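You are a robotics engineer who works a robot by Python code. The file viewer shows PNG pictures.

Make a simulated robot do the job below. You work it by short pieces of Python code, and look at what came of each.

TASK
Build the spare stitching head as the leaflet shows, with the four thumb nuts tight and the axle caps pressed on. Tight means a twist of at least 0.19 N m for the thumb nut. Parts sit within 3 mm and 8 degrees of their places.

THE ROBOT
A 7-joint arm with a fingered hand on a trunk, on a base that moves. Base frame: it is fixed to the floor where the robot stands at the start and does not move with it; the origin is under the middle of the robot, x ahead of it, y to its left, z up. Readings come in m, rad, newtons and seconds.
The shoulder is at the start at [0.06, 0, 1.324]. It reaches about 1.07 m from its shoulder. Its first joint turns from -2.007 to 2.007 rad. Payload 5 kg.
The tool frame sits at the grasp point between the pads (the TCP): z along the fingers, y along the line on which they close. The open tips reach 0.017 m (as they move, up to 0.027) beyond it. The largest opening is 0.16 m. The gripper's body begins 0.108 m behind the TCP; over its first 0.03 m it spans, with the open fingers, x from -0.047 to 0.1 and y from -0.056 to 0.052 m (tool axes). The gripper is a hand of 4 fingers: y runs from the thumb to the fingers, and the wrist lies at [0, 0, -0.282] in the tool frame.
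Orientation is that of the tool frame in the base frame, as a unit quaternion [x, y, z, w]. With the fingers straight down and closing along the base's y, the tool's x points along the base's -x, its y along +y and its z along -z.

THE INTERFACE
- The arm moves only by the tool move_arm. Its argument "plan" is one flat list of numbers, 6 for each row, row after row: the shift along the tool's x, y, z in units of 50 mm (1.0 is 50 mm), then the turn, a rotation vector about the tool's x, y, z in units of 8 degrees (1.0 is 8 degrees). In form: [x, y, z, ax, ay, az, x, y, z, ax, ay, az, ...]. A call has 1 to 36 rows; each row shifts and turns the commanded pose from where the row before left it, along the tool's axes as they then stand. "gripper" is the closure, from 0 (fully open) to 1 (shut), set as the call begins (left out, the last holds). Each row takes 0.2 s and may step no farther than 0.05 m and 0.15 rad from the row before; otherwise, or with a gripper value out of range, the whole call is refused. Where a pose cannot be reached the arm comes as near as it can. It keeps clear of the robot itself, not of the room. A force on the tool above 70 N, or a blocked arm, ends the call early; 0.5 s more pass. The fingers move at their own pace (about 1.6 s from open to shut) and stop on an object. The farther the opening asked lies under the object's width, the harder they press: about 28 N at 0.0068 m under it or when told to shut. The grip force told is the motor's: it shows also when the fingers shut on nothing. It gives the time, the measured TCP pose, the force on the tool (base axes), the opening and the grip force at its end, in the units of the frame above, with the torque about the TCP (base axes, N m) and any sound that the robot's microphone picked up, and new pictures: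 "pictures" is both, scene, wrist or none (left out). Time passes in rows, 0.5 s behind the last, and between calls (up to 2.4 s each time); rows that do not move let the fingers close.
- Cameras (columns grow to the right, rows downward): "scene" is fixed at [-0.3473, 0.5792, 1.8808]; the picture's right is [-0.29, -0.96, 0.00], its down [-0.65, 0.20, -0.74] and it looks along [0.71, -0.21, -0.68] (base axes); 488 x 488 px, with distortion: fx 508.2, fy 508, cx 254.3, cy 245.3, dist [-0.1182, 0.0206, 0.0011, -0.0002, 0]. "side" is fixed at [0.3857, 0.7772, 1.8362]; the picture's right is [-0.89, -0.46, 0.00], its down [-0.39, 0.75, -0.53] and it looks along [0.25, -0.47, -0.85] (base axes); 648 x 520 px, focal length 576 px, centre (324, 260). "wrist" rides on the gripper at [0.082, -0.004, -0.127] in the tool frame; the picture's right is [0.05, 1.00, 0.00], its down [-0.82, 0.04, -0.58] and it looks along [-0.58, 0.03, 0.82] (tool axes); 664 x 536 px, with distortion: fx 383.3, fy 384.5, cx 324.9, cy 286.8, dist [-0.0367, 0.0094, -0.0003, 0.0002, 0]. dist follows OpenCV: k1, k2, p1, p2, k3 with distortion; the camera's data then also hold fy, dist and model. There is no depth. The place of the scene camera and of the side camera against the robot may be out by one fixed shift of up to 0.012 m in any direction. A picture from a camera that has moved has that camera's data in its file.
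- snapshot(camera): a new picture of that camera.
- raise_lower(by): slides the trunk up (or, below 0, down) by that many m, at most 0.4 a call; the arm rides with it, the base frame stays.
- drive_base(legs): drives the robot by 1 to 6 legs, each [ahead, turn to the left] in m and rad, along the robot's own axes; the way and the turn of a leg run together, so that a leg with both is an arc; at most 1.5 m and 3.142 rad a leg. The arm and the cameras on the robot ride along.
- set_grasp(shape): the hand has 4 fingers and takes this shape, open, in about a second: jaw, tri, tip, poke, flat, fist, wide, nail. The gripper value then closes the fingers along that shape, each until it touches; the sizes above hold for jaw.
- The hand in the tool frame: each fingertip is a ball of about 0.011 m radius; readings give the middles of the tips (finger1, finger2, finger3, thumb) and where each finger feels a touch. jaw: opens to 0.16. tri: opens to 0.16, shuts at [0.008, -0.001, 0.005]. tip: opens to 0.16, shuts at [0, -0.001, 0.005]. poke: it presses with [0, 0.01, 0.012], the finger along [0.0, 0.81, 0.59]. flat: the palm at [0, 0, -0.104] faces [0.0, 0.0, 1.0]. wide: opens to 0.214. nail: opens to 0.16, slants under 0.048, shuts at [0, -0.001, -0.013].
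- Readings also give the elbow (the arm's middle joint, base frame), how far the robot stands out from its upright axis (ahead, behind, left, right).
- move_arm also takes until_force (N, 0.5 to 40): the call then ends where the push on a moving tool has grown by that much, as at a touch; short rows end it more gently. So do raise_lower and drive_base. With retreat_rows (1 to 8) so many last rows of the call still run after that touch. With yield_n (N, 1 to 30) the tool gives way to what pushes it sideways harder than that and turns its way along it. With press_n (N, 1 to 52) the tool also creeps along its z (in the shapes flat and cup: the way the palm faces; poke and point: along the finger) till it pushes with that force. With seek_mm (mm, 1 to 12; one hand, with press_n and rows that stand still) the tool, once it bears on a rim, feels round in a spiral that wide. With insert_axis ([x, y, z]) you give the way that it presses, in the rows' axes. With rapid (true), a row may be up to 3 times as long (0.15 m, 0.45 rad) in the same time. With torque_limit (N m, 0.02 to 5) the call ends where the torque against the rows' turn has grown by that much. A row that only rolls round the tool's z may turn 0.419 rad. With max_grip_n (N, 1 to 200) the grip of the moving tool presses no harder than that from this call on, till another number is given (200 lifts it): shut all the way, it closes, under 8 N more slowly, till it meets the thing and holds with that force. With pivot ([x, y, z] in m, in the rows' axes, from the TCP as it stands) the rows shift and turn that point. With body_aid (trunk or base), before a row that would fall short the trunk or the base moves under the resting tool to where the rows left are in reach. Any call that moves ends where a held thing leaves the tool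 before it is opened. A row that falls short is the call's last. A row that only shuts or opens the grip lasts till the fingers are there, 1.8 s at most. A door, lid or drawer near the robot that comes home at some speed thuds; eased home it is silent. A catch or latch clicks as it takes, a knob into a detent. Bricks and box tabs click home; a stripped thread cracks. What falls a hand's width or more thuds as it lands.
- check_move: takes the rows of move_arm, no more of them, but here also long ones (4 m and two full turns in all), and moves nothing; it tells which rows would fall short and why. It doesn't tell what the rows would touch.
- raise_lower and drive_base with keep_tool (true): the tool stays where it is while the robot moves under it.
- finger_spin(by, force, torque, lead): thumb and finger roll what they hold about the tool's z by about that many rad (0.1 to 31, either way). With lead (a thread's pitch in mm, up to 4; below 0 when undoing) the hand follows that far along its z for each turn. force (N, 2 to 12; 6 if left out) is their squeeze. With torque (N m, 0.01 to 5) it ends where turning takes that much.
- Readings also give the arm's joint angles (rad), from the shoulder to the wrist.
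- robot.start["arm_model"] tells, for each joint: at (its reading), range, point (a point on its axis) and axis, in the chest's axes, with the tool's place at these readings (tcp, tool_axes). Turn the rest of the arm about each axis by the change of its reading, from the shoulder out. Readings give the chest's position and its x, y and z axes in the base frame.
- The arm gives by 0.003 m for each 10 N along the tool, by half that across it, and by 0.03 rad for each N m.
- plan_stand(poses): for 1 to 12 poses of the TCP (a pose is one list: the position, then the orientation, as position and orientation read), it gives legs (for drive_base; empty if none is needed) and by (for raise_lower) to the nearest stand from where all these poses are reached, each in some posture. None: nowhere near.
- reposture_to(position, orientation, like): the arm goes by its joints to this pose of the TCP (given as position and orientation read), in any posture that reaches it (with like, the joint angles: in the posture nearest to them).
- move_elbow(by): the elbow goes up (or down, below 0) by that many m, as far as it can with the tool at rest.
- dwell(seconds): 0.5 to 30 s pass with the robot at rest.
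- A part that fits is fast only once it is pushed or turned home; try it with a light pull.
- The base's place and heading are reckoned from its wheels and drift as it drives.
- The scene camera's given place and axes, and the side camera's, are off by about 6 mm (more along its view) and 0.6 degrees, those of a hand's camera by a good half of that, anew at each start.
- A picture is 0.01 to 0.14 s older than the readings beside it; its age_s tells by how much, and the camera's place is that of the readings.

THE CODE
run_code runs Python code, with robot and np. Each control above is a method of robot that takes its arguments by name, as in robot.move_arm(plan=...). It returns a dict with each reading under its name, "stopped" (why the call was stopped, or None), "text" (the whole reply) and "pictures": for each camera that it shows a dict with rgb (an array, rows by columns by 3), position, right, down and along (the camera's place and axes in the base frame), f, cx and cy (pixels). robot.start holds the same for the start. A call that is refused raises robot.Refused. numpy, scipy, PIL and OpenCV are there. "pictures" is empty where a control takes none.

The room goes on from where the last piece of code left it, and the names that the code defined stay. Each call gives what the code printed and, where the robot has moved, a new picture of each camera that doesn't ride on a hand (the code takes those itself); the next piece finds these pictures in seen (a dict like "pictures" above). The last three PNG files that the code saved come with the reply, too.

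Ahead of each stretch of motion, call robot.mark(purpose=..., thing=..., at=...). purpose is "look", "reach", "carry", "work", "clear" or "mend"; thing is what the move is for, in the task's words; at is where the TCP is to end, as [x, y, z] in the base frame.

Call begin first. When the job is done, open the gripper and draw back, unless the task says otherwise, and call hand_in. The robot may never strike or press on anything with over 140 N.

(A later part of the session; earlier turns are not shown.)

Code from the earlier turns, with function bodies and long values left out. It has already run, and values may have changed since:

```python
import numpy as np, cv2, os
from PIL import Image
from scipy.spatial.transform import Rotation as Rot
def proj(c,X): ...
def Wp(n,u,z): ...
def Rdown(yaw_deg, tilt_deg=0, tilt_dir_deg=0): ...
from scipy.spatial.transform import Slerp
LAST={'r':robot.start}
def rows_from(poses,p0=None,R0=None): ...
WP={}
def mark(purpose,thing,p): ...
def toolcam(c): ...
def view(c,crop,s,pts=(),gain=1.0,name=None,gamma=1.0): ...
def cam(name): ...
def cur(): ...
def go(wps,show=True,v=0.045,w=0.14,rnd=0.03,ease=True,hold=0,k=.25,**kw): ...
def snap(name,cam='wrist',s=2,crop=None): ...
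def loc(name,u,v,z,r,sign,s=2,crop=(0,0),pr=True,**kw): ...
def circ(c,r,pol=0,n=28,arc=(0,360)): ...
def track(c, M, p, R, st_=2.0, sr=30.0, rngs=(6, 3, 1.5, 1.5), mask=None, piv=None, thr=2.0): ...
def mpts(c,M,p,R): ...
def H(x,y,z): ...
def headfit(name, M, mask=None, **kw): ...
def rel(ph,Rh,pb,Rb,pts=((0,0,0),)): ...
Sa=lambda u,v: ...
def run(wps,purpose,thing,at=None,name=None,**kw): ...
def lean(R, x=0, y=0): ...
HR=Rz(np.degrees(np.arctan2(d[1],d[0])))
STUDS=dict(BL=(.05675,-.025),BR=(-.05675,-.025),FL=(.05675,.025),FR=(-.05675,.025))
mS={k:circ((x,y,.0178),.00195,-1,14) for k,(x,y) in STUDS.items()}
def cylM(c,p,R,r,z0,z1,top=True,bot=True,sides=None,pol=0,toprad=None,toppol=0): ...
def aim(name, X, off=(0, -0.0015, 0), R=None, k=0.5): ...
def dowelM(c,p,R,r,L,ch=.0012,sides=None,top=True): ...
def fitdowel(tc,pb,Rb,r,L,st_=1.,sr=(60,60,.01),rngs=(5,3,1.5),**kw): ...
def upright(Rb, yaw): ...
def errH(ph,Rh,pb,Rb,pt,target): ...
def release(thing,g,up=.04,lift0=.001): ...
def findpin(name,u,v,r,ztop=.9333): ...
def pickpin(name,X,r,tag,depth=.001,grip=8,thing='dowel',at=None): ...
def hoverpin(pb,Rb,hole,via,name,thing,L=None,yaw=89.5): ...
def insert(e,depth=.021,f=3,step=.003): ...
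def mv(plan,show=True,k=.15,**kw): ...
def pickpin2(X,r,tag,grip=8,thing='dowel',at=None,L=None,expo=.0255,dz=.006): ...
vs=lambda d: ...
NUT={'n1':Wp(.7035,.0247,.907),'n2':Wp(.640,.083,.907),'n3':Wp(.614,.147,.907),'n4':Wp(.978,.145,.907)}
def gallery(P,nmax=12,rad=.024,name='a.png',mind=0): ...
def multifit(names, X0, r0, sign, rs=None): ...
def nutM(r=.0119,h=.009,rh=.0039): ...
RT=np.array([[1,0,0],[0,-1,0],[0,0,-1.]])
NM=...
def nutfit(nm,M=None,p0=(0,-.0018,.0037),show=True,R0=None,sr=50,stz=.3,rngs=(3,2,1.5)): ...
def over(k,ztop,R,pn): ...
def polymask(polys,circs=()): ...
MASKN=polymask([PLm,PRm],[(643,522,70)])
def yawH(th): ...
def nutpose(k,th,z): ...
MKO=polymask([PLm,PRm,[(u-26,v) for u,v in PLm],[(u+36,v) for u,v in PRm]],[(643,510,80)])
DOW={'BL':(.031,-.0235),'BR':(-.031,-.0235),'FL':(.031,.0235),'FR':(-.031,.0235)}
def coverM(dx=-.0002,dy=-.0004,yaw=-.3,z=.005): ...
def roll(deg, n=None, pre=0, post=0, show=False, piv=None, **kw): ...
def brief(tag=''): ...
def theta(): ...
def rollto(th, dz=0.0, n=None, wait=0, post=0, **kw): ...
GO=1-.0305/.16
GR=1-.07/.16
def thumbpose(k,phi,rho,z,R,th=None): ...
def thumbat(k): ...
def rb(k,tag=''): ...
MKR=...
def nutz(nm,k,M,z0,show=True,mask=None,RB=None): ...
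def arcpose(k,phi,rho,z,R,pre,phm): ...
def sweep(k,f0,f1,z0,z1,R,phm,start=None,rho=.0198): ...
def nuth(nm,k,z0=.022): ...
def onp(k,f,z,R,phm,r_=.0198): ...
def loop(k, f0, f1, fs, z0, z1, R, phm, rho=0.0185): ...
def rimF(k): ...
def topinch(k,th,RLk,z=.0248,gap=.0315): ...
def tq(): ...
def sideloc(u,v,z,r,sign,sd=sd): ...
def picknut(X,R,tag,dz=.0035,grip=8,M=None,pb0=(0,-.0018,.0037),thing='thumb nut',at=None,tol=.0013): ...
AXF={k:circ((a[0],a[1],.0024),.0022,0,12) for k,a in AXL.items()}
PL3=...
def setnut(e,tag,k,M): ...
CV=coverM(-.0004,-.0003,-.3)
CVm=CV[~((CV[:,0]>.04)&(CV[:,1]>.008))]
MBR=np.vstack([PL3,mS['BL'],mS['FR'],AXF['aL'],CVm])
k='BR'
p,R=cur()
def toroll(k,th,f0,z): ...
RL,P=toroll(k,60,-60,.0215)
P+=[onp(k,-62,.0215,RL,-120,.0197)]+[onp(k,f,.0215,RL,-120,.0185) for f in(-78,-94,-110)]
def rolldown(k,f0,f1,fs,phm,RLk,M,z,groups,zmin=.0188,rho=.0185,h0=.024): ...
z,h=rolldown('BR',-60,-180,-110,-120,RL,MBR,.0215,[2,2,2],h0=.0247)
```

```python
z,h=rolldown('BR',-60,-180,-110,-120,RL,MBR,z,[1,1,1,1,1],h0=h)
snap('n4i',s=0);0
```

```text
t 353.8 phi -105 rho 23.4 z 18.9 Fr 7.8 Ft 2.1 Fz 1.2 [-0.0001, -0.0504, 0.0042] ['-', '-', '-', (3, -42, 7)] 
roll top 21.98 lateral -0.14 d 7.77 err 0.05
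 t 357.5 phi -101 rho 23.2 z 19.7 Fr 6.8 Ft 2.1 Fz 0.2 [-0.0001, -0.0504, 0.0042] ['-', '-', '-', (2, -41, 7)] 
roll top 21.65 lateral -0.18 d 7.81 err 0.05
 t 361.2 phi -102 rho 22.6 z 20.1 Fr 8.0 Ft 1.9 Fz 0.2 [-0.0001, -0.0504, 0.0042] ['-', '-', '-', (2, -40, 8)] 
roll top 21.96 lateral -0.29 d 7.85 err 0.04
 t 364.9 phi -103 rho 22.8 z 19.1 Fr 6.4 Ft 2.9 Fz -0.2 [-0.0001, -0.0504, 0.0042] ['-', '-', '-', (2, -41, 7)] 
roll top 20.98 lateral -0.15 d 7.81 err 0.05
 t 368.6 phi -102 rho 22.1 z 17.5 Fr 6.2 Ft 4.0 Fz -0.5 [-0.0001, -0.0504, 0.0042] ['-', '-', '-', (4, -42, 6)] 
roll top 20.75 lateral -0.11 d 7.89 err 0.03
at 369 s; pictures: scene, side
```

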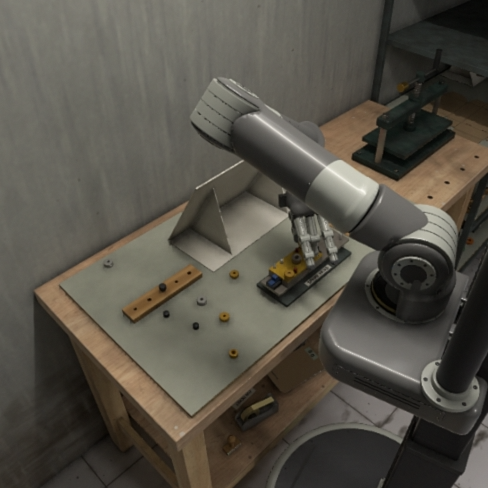

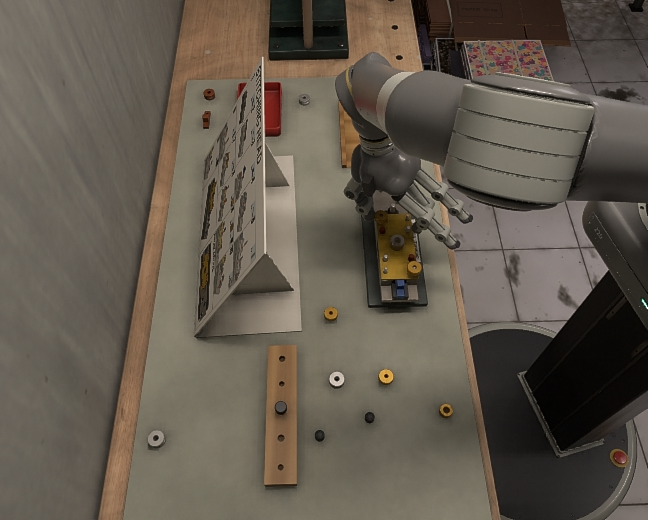

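```python
PIV=np.array([-.0002,-.0015,0])
topinch('BR',101,RL)
snap('n4j',s=0);headfit('n4j',MBR,MKO,rngs=(3,2,1.5),st_=1.5,sr=np.array([4,4,4.]));nuth('n4j','BR',.021);pb=nutfit('n4j',stz=1)[0]
assert abs(pb[0])<.0016 and abs(pb[1]+.0015)<.002
mv([0]*6,gripper=1-.016/.16,max_grip_n=20,k=0,show=False);brief('grip');print(LAST['r']['fingertips'])
rollto(60,n=8,torque_limit=.25);brief('tighten');print(LAST['r']['stopped'],LAST['r']['fingertips'],tq())
snap('n4k',s=0)
ims=[view(WP[n],(280,220,370,300),5,gain=1.7,gamma=.8) for n in('n4j','n4k')];Image.fromarray(np.hstack(ims)).save('a.png')
```

```text
t 372.3 [-57.9 -27.2  24.6] th 101.1 F [ 0.3  0.2 -0.9] Tz 0.04 gap 0.0316 g 0.2 []  
head {'n': 245, 'med': 0.32, 'd': array([ 0.8, -0.6,  0.3,  2.9, -7.7, -0.8]), 'sd': array([0.17, 0.12, 0.29, 3.  , 2.19, 1.02])} tool [ 0.603  -0.1406  0.9783] yaw -79.37 cmd-true [-0.9 -0.  -0.2] -0.15
n4j top 21.30 lateral -0.29 d 7.98 err 0.03
n4j [ 0.28 -0.97  2.66] {'n': 73, 'med': 0.3, 'd': array([  0.3,   0.8,  -1. ,  -8.3, -26.6,   0. ]), 'sd': array([ 0.45,  0.13,  0.73, 31.72, 22.35,  0.01])}
grip t 373.6 [-58.2 -27.   24.2] th 101.2 F [-0.5  1.  -0.3] Tz 0.04 gap 0.0192 g 14.9 ['-', (-1, 12, 6), '-', (-1, -13, 3)]  
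[[0.0303, 0.109, -0.0019], [0.0, 0.0177, 0.0068], [-0.0303, 0.1118, -0.0052], [0.0003, -0.0222, 0.0043]]
tighten t 375.9 [-56.2 -25.7  24.7] th 60.2 F [-0.4 -2.4 -0.2] Tz 0.20 gap 0.0191 g 13.4 ['-', (0, 11, 6), '-', (2, -14, 4)]  
None [[0.0297, 0.1036, 0.0022], [0.0, 0.0177, 0.0068], [-0.0292, 0.0949, 0.0048], [-0.0003, -0.0231, 0.0036]] 0.19920899325536107
at 376 s; pictures: scene, side, a.png
```

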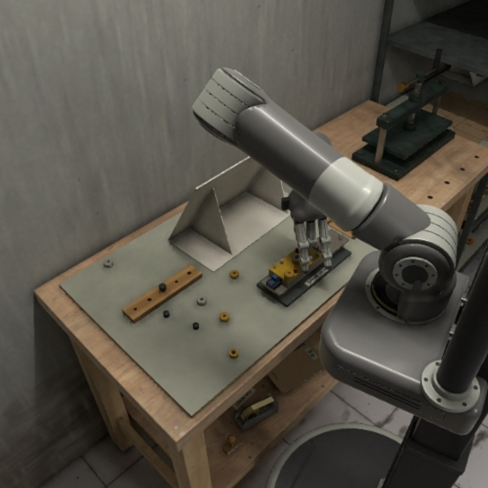

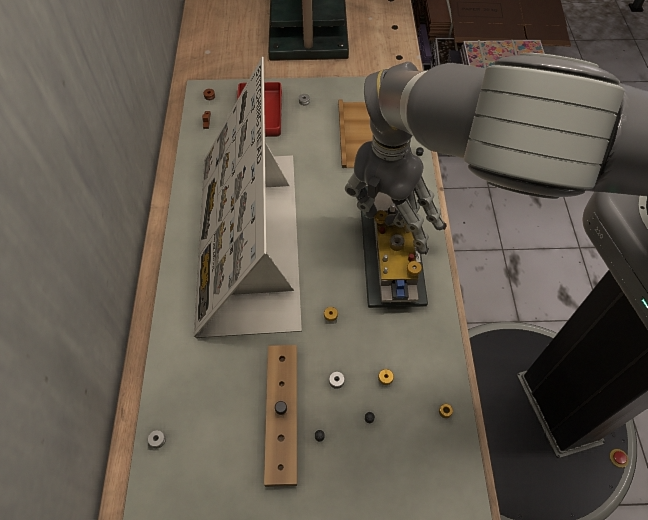

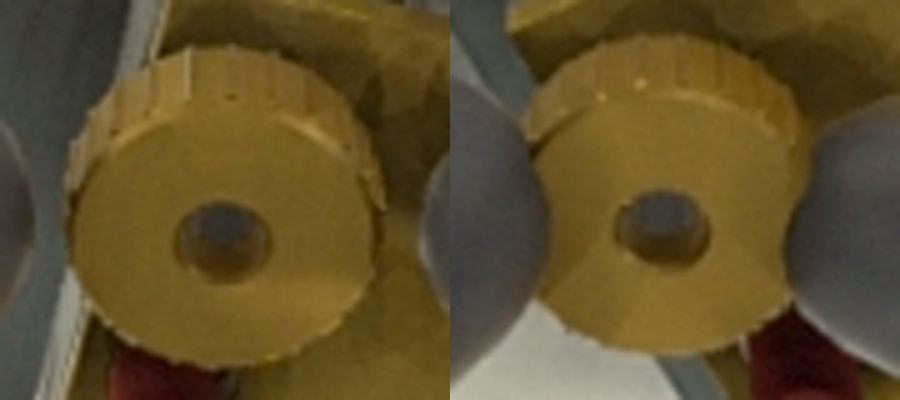

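```python
rollto(92,gripper=GO,wait=1);brief('back')
mv([0]*6,gripper=1,max_grip_n=22,k=0,show=False);brief('grip')
rollto(60,n=8,torque_limit=.26);brief('tighten');print(LAST['r']['stopped'],LAST['r']['fingertips'],tq())
snap('n4l',s=0)
ims=[view(WP[n],(280,220,370,300),5,gain=1.7,gamma=.8) for n in('n4k','n4l')];Image.fromarray(np.hstack(ims)).save('a.png')
```

```text
back t 378.0 [-57.5 -25.3  24.8] th 92.2 F [-0.  -0.1 -0.3] Tz -0.02 gap 0.0296 g 0.0 []  
grip t 379.9 [-55.5 -26.   23.7] th 91.9 F [ 1.5 -0.7  1.2] Tz 0.08 gap 0.0214 g 22.2 ['-', (0, 13, 6), '-', (2, -12, 3)]  
tighten t 382.1 [-56.3 -26.2  24. ] th 60.1 F [-0.4 -2.6 -0.5] Tz 0.26 gap 0.0213 g 22.1 ['-', (0, 12, 5), '-', (0, -13, 4)]  
None [[0.0306, 0.1023, 0.0019], [-0.0004, 0.0182, 0.0049], [-0.0295, 0.1064, 0.0], [0.0003, -0.0232, 0.0038]] 0.2590890084241101
at 382 s; pictures: scene, side, a.png
```

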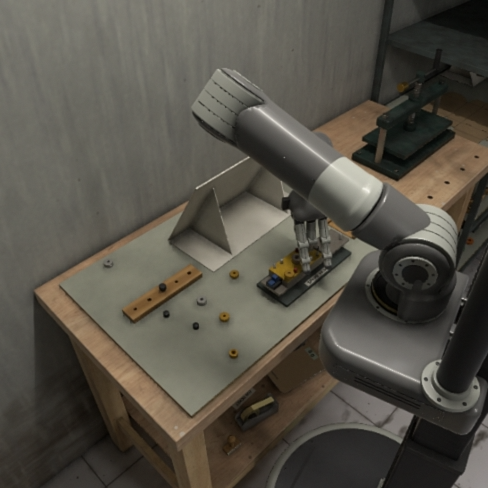

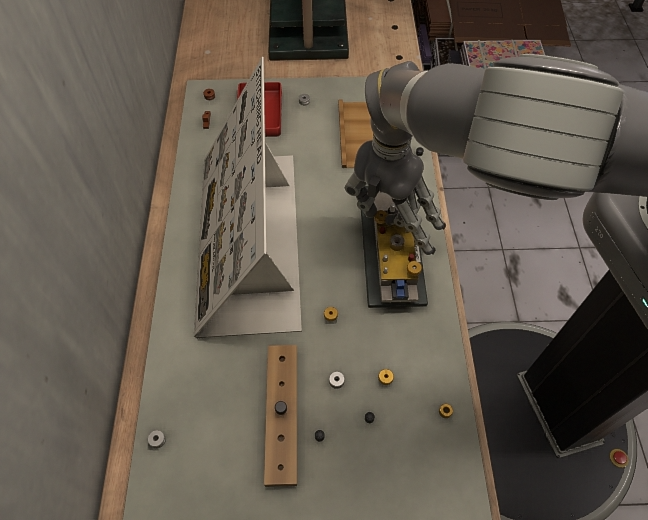

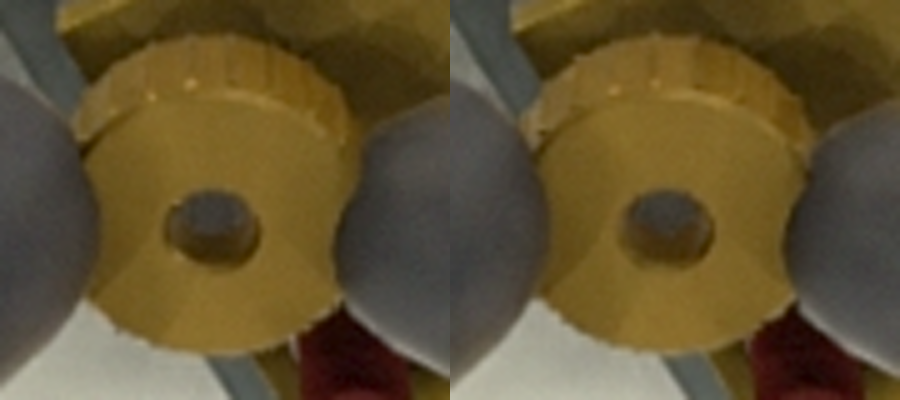

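```python
p,R=cur();mark('clear','thumb nut',p+[0,0,.05])
mv([0]*6,gripper=1-.033/.16,k=0,show=False);brief('open')
R3=Rdown(-60);X=NUT['n3'];g3=X+[0,0,.0035]-R3@[0,-.0018,0]
go([(p+[0,0,.022],R)],v=.022,ease=False,k=0,show=False)
run([(p+[0,0,.05],R),(Wp(.61,.11,1.01),R3),(g3+[0,0,.036],R3)],'reach','thumb nut',at=g3,rnd=.025,gripper=1-.039/.16,k=.1)
snap('n3a');c=cam('n3a');uv=proj(c,X)*2+.5;X=loc('n3a',*uv,.907,.0038,1)
```

```text
open t 384.0 [-57.5 -25.3  25.4] th 59.9 F [ 0.2  0.8 -0.3] Tz -0.01 gap 0.034 g 0.1 []  
t 387.4 nuz [0.6126 0.1452 0.9452] yaw -59.99 cmd-meas [0.5 1.6 1.3] -0.01 zax [-0.0014 -0.0014] F [-0.1  0.3 -0.6] T [-0.    0.01  0.  ] gap 0.038 grip 0.1 stopped: None
   tips [0.0, 0.0305, 0.0072] [-0.0003, -0.0314, 0.0031] q [-0.717, 0.913, -0.805, 2.231, 1.126, 0.731, 1.566] 
n3a [0.6146 0.1467 0.907 ] d 8.06 err 0.05 moved 1.9px
at 387 s; pictures: scene, side, n3a.png
```

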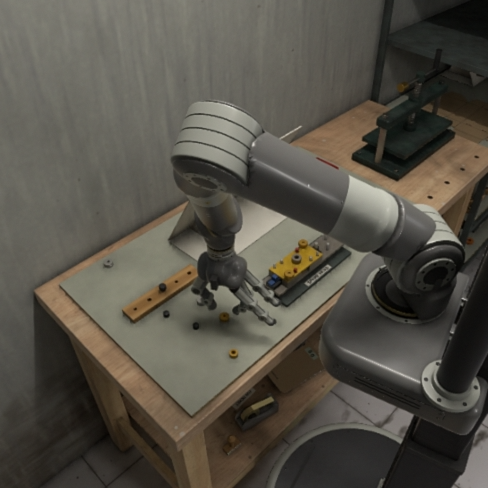

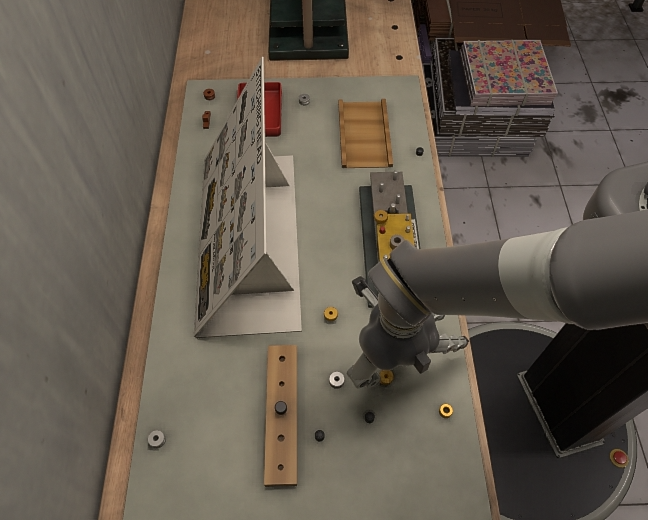

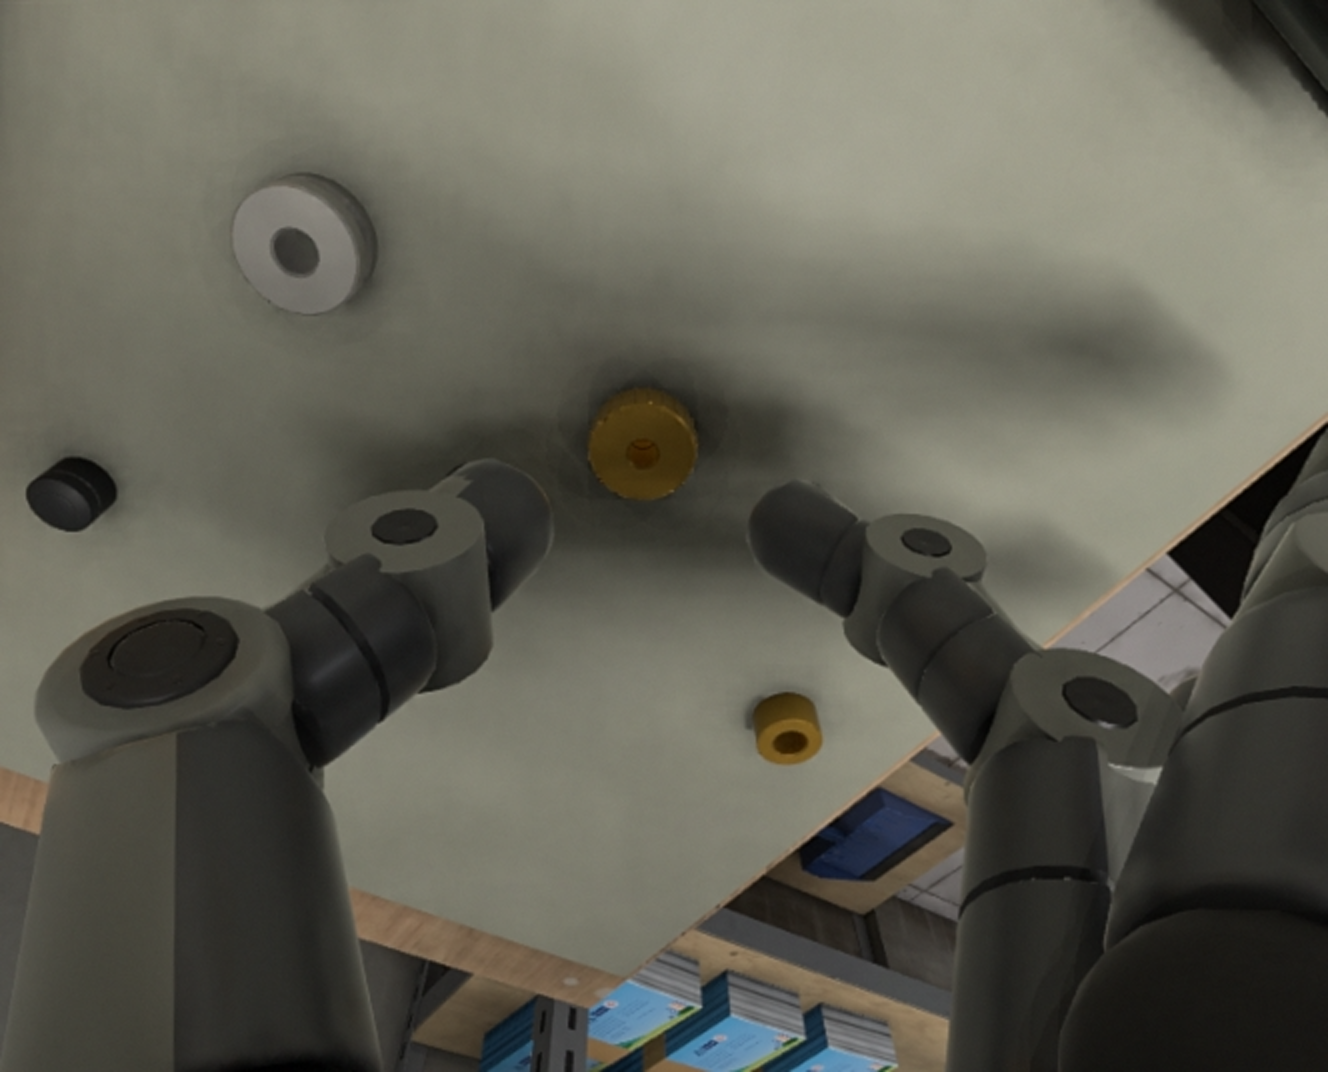

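```python
X=Wp(.6146,.1471,.907)
pb=picknut(X,R3,'n3',dz=.0039)
assert abs(pb[0])<.0017
mark('carry','thumb nut',H(*STUDS['BL'],.027))
mv([0]*6,gripper=1,max_grip_n=8,k=0)
p,R=cur()
go([(p+[0,0,.008],R),(p+[0,0,.03],R)],v=.015,ease=False,k=0,show=False)
snap('n3d',s=0);pb,Rb,a=nutfit('n3d');Image.fromarray(a).save('a.png')
assert LAST['r']['finger_gap']>.017
RB_=Rdown(yawH(123));pn=np.array([pb[0],pb[1],.0037]);g=over('BL',.0178+.015+.004,RB_,pn)
run([(Wp(.612,.12,1.01),R),(g+[0,0,.025],RB_),(g+[0,0,.006],RB_)],'carry','thumb nut',at=g-[0,0,.013],k=.1)
go([(g,RB_)],v=.004,ease=False,k=.1);snap('n3e');0
```

```text
t 389.6 nuz [0.6129 0.1467 0.9127] yaw -59.99 cmd-meas [ 0.1 -0.5 -1.8] -0.01 zax [-0.0014  0.0014] F [ 0.1 -0.3 -0.1] T [ 0.03  0.01 -0.01] gap 0.038 grip 0.1 stopped: None
   tips [0.0, 0.0305, 0.0072] [-0.0003, -0.0314, 0.0031] q [-0.667, 0.979, -0.735, 2.204, 1.243, 0.695, 1.494] 
in tool [-0.2 -2.8  5.2] 0.22
t 391.1 nuz [0.6124 0.1455 0.9103] yaw -60.13 cmd-meas [0.6 0.8 1. ] 0.13 zax [-0.0014  0.0014] F [-0.1 -0.2  0.8] T [0.02 0.01 0.02] gap 0.0212 grip 7.8 stopped: None
   tips [-0.0003, 0.0193, 0.0057] [-0.0011, -0.0235, 0.0043] q [-0.665, 0.981, -0.733, 2.204, 1.244, 0.695, 1.492] {'mean force': [0.11, -0.04, 0.11], 'touch': [None, [0.0002, 0.011, 0.0057], None, [-0.0012, -0.0127, 0.004]]}
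n3d [-0.29 -1.79  3.68] {'n': 76, 'med': 0.27, 'd': array([-0.3,  0. , -0. ,  0.3, 25.6, -0. ]), 'sd': array([ 0.21,  0.16,  0.29, 27.33, 15.96,  0.01])}
t 393.9 nuz [ 0.6035 -0.0283  0.9999] yaw -57.99 cmd-meas [-0.3  0.4 -0. ] 0.47 zax [-0.0042 -0.0015] F [0.5 0.1 0.2] T [-0.01  0.02  0.  ] gap 0.021 grip 8.4 stopped: None
   tips [-0.0003, 0.0193, 0.0057] [-0.0011, -0.0235, 0.0043] q [-0.368, 0.78, -0.922, 2.286, 0.93, 0.771, 1.204] {'touch': [None, [0.0, 0.0111, 0.005], None, [0.0002, -0.0141, 0.0045]]}
t 394.6 nuz [ 0.6036 -0.0268  0.9941] yaw -57.52 cmd-meas [-0.4 -1.  -0.2] -0.01 zax [-0.0042 -0.0015] F [ 0.1  0.2 -0.5] T [-0.01 -0.03 -0.02] gap 0.021 grip 8.2 stopped: None
   tips [-0.0003, 0.0193, 0.0057] [-0.0011, -0.0235, 0.0043] q [-0.354, 0.789, -0.902, 2.286, 0.955, 0.757, 1.185] {'touch': [None, [0.0, 0.0105, 0.0063], None, [-0.0001, -0.0143, 0.0034]]}
at 395 s; pictures: scene, side, a.png, n3e.png
```

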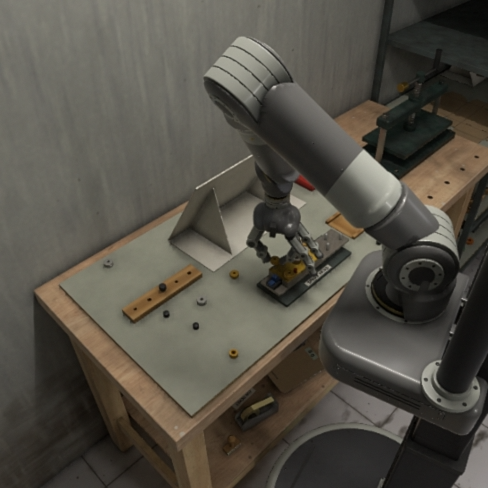

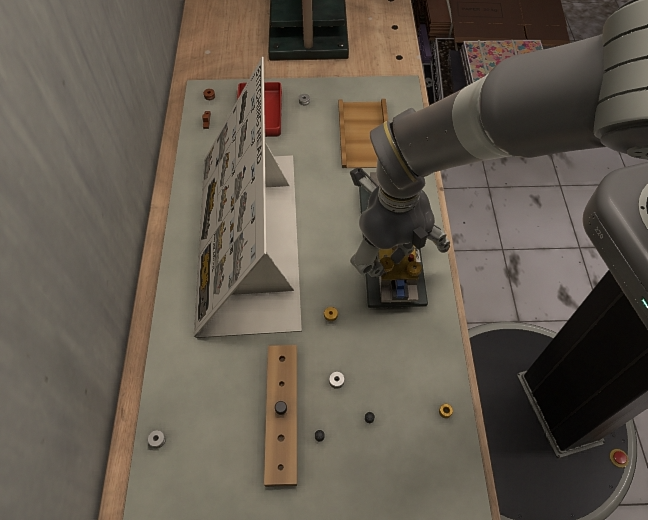

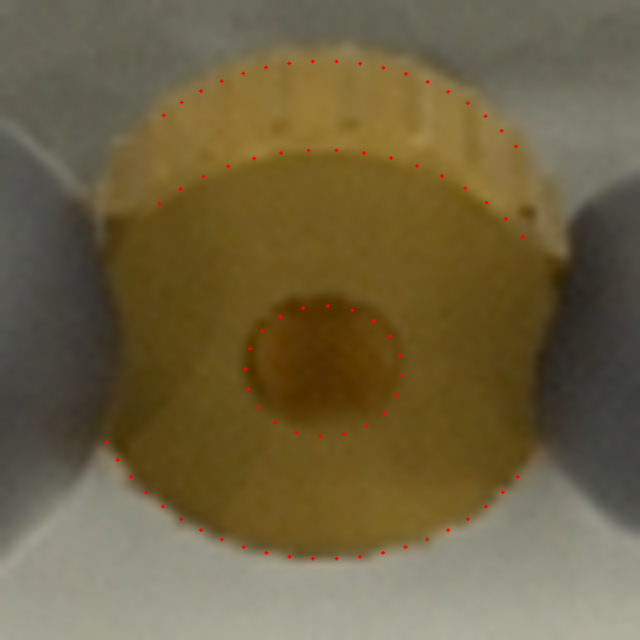

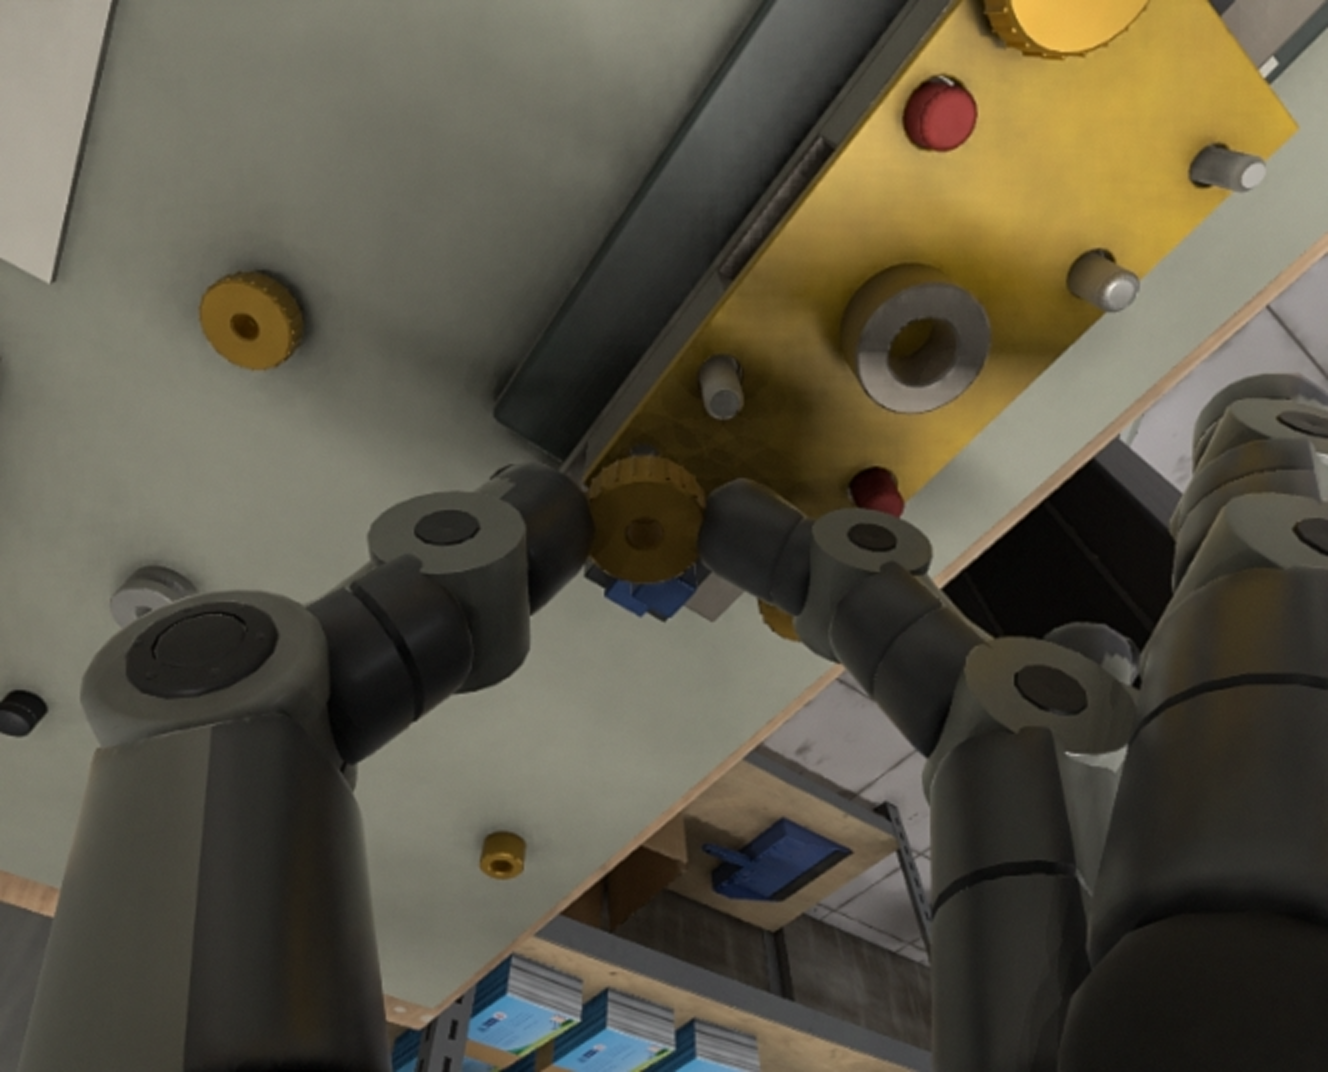

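```python
RN=Rot.from_rotvec([0,-.026,0]).as_matrix()@RT
nm='n3e';c=WP[nm]
def nomask(M,ks,r=.02):
    ok=np.ones(len(M),bool)
    for k in ks: ok&=np.linalg.norm(M[:,:2]-STUDS[k],axis=1)>r
    return M[ok]
DT={k:circ((*v,.017),.003 if k in('BL','FR') else .004,0,14) for k,v in DOW.items()}
MBL=np.vstack([nomask(CV,['FL','BR'],.022),mS['FR'],mS['FR'],circ((-.0004,-.0003,.0208),.0118,0,40)])
tc,ph,Rh=headfit(nm,MBL,MASKN,rngs=(4,2,1.5),st_=1.5,sr=np.array([4,4,4.]))
pb,Rb,b=nutfit(nm,R0=RN,sr=8,p0=(.0003,-.0018,.0037))
print('err',np.round(errH(ph,Rh,pb,RT,(0,0,-.015),(*STUDS['BL'],.0178))*1000,2))
view(c,(270,0,664,310),3,[(mpts(tc,MBL,ph,Rh),(255,0,0)),(mpts(tc,vs(DT),ph,Rh),(0,0,255)),(mpts(tc,NM,pb,Rb),(0,255,255)),(mpts(tc,circ((*STUDS['BL'],.005),.003),ph,Rh),(0,255,0))],gamma=.7,name='a.png');0
```

```text
head {'n': 205, 'med': 0.43, 'd': array([ 0.3, -0.7, -0.6, -0.3, -0.3, -0.9]), 'sd': array([0.25, 0.16, 0.46, 3.32, 3.04, 2.24])} tool [ 0.6031 -0.027   0.9931] yaw -57.36 cmd-true [ 0.2 -0.8  0.8] -0.17
n3e [ 0.58 -1.91  3.63] {'n': 70, 'med': 0.39, 'd': array([ 0.3, -0.1, -0.1, -0. ,  0.2, -0. ]), 'sd': array([0.22, 0.17, 0.29, 7.89, 7.69, 0.01])}
err [-0.13  0.36 -3.33]
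at 395 s; pictures: a.png
```

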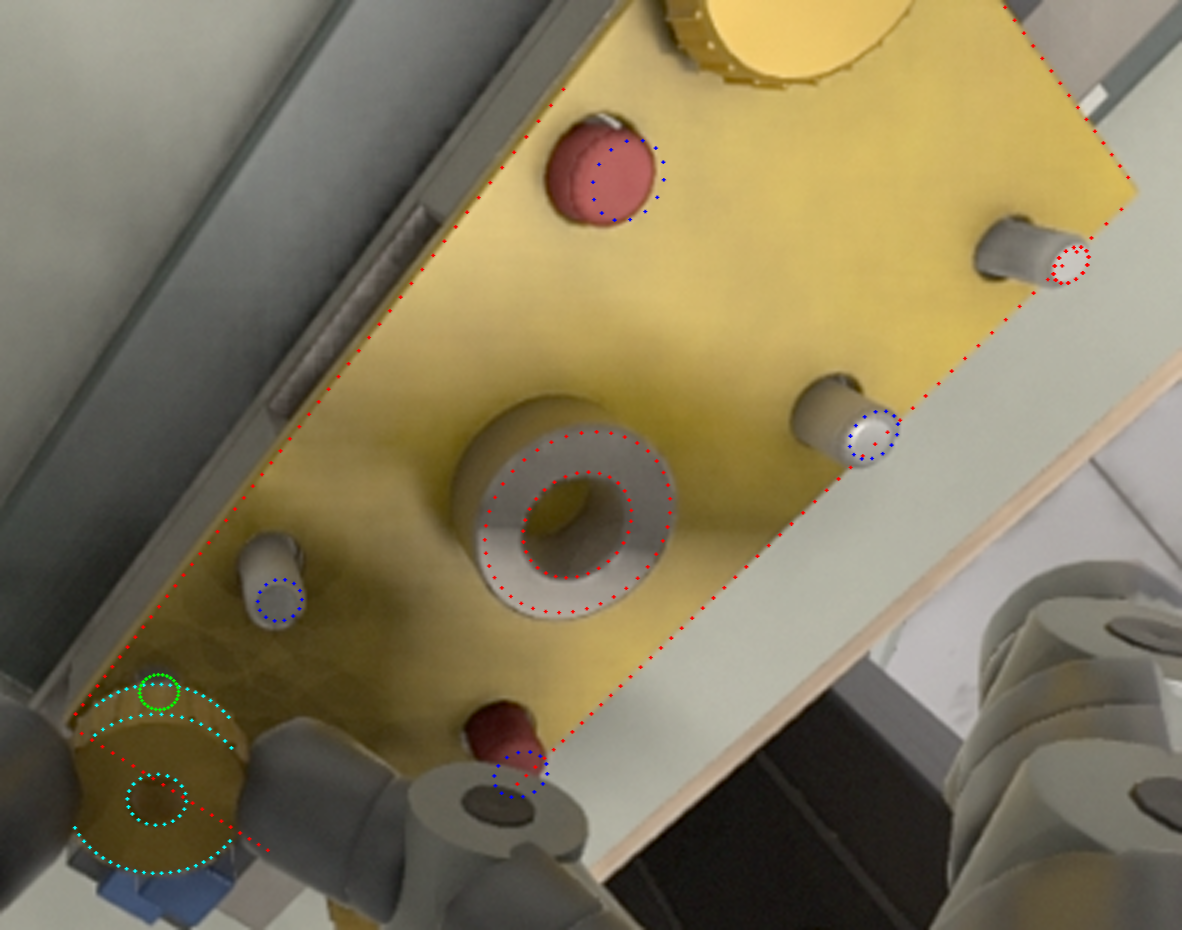

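```python
def nutfit(nm,M=None,p0=(0,-.0018,.0037),show=True,R0=None,sr=8,stz=.3,rngs=(3,2,1.5)):
    c=WP[nm];tc=toolcam(c);M=NM if M is None else M
    pb,Rb,i=track(tc,M,np.array(p0),RN if R0 is None else R0,st_=np.array([1,1,stz]),sr=np.array([sr,sr,.01]),rngs=rngs);print(nm,np.round(pb*1000,2),i['med'],i['d'][3:5])
    m=proj(tc,pb+[0,0,.004])
    return pb,Rb,view(c,(m[0]-40,m[1]-40,m[0]+40,m[1]+40),8,[(mpts(tc,M,pb,Rb),(255,0,0))],gain=1.6,gamma=.8)
MBL=np.vstack([nomask(CV,['FL','BR'],.022),mS['FR'],mS['FR'],DT['BL'],DT['FR']])
a=setnut((.0003,.0004),'n3f','BL',MBL);brief();snap('n3f2');0
```

```text
t 396.8 nuz [ 0.6034 -0.0287  0.9804] yaw -57.52 cmd-meas [-0.5  1.3  0. ] -0.01 zax [-0.0042 -0.0015] F [0.8 0.9 1.2] T [ 0.03  0.01 -0.01] gap 0.0211 grip 8.1 stopped: stopped in row 9: the force on the tool changed by as much as was asked; the commanded pose now lies on the row's line, as far along as the tool got
   tips [-0.0003, 0.0193, 0.0057] [-0.0011, -0.0235, 0.0043] q [-0.332, 0.812, -0.871, 2.281, 1.0, 0.74, 1.159] {'touch': [None, [0.0002, 0.0115, 0.0061], None, [0.0, -0.0127, 0.0045]], 'stopped in row 9': "the force on the tool changed by as much as was asked; the commanded pose now lies on the row's line, as far along as the tool got"}
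head {'n': 189, 'med': 0.31, 'd': array([ 0.4,  0.5, -0. ,  2.4,  1. , -1.9]), 'sd': array([0.19, 0.14, 0.4 , 3.11, 2.68, 2.21])} tool [ 0.6032 -0.027   0.9807] yaw -57.47 cmd-true [-0.2 -0.6 -0.3] -0.05
n3f [ 0.07 -1.68  3.63] 0.51 [-0.  -1.2]
in head: rot [   1.99    1.22 -146.94] [array([ 57.27, -25.  ,  23.65])]
n3f top 24.30 lateral -0.43 d 7.87 err 0.04
 t 396.8 [ 55.6 -25.   27. ] th 123.0 F [ 1.  -0.8  1.2] Tz -0.01 gap 0.0211 g 8.1 ['-', (0, 12, 6), '-', (0, -13, 4)] stopped in row 9: the force on the tool changed by as much as was aske
at 397 s; pictures: scene, side, n3f2.png
```

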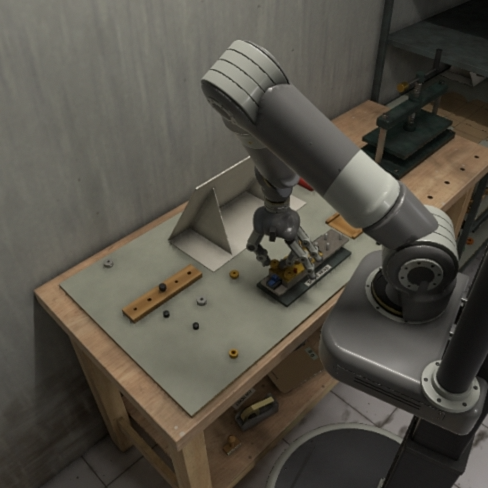

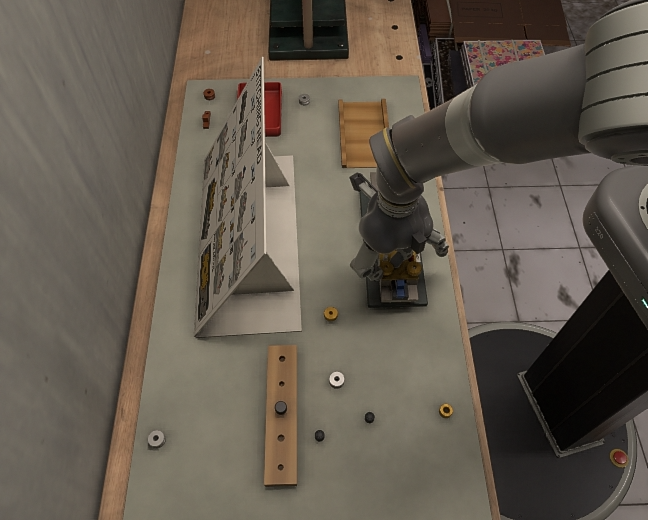

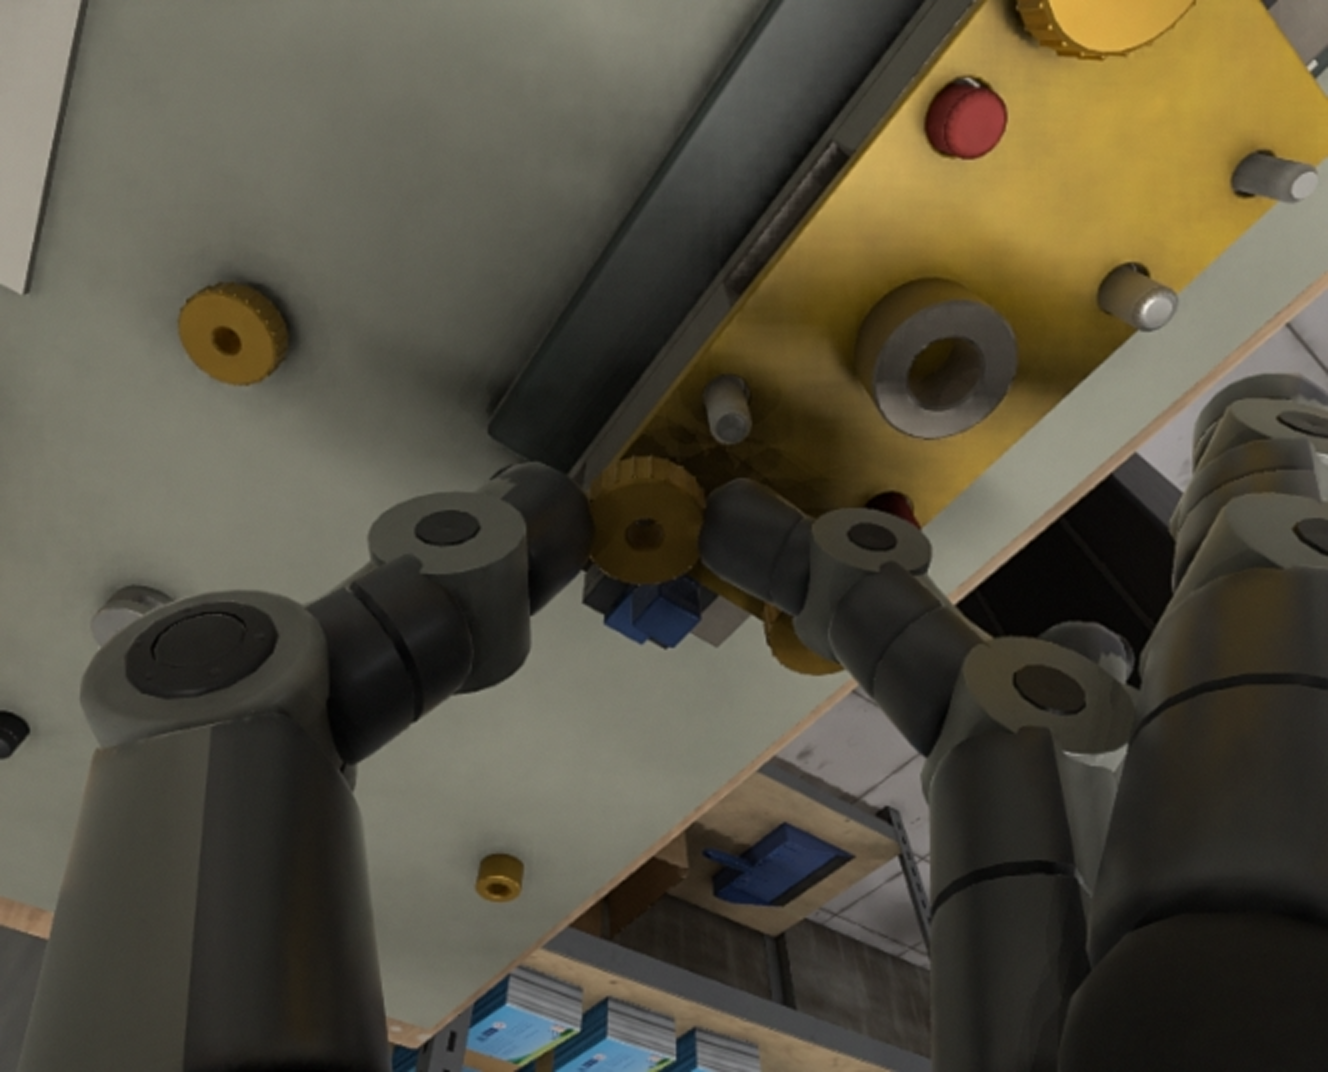

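```python
k='BL';p,R=cur();mark('work','thumb nut',p-[0,0,.003])
PIV=np.array([.0001,-.0017,0])
rollto(114,n=1,torque_limit=.15);brief('start')
RL,P=toroll(k,119,5,.0215);phm=-61
P+=[onp(k,3,.0215,RL,phm,.0197)]+[onp(k,f,.0215,RL,phm,.0185) for f in(-15,-33,-51)]
print(robot.check_move(plan=rows_from(P+loop(k,5,-120,-51,.0215,.0185,RL,phm)))['text'][:22])
mv(rows_from(P)+[0]*12,gripper=GR,k=0,show=False);rb(k)
MBL2=np.vstack([nomask(CV,['FL','BR','BL'],.022),mS['FR'],mS['FR'],DT['BL'],DT['FR']])
snap('n3g');headfit('n3g',MBL2,MKR|MKO,rngs=(5,2.5,1.5),st_=2.5,sr=np.array([4,4,4.]));h=nuth('n3g',k,.024)
assert 4<rimF(k)[0]<11
z,h=rolldown(k,5,-120,-51,phm,RL,MBL2,.0215,[2,2,2,2,1],h0=h)
snap('n3h');0
```

```text
start t 397.6 [ 55.3 -25.   27.2] th 113.8 F [ 1.3 -0.8  0.5] Tz 0.02 gap 0.0211 g 7.9 ['-', (-1, 10, 6), '-', (1, -14, 3)]  
lean t 399.8 phi -67 rho 26.0 z 24.5 Fr 0.6 Ft 0.4 Fz 0.0 [-0.0003, -0.0282, 0.0043] [] 
every row is in reach

 t 402.7 phi -42 rho 23.5 z 21.6 Fr 6.6 Ft 2.2 Fz 0.2 [-0.0012, -0.0507, 0.0038] ['-', '-', '-', (2, -40, 8)] 
head {'n': 168, 'med': 0.2, 'd': array([-0. ,  0.8,  0.9, -0.7, -0.2, -3.5]), 'sd': array([0.17, 0.13, 0.37, 3.37, 3.21, 1.85])} tool [ 0.5784 -0.0328  0.9918] yaw -61.34 cmd-true [-2.  -5.4 -1.4] -0.18
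n3g top 24.46 lateral -0.26 d 7.18 err 0.10
 t 409.2 phi -42 rho 21.8 z 21.6 Fr 7.6 Ft 3.0 Fz -0.2 [-0.0001, -0.051, 0.0042] ['-', '-', '-', (2, -42, 5)] 
roll top 22.84 lateral -0.37 d 7.28 err 0.11
 t 415.7 phi -46 rho 23.7 z 21.2 Fr 7.3 Ft 3.0 Fz 0.2 [-0.0001, -0.051, 0.0042] ['-', '-', '-', (2, -41, 7)] 
roll top 23.38 lateral -0.68 d 7.98 err 0.04
 t 422.2 phi -40 rho 22.4 z 19.2 Fr 9.0 Ft 2.9 Fz -0.1 [-0.0004, -0.0517, 0.0043] ['-', '-', '-', (1, -43, 6)] 
roll top 22.87 lateral -0.64 d 7.96 err 0.05
 t 428.7 phi -43 rho 21.7 z 18.9 Fr 8.1 Ft 2.9 Fz -0.2 [-0.0004, -0.0517, 0.0043] ['-', '-', '-', (2, -42, 6)] 
roll top 21.89 lateral -0.53 d 7.92 err 0.05
 t 432.4 phi -41 rho 21.2 z 18.1 Fr 8.6 Ft 3.0 Fz 0.6 [-0.0004, -0.0517, 0.0043] ['-', '-', '-', (2, -44, 6)] 
roll top 21.16 lateral -0.17 d 7.27 err 0.12
at 432 s; pictures: scene, side, n3g.png, n3h.png
```

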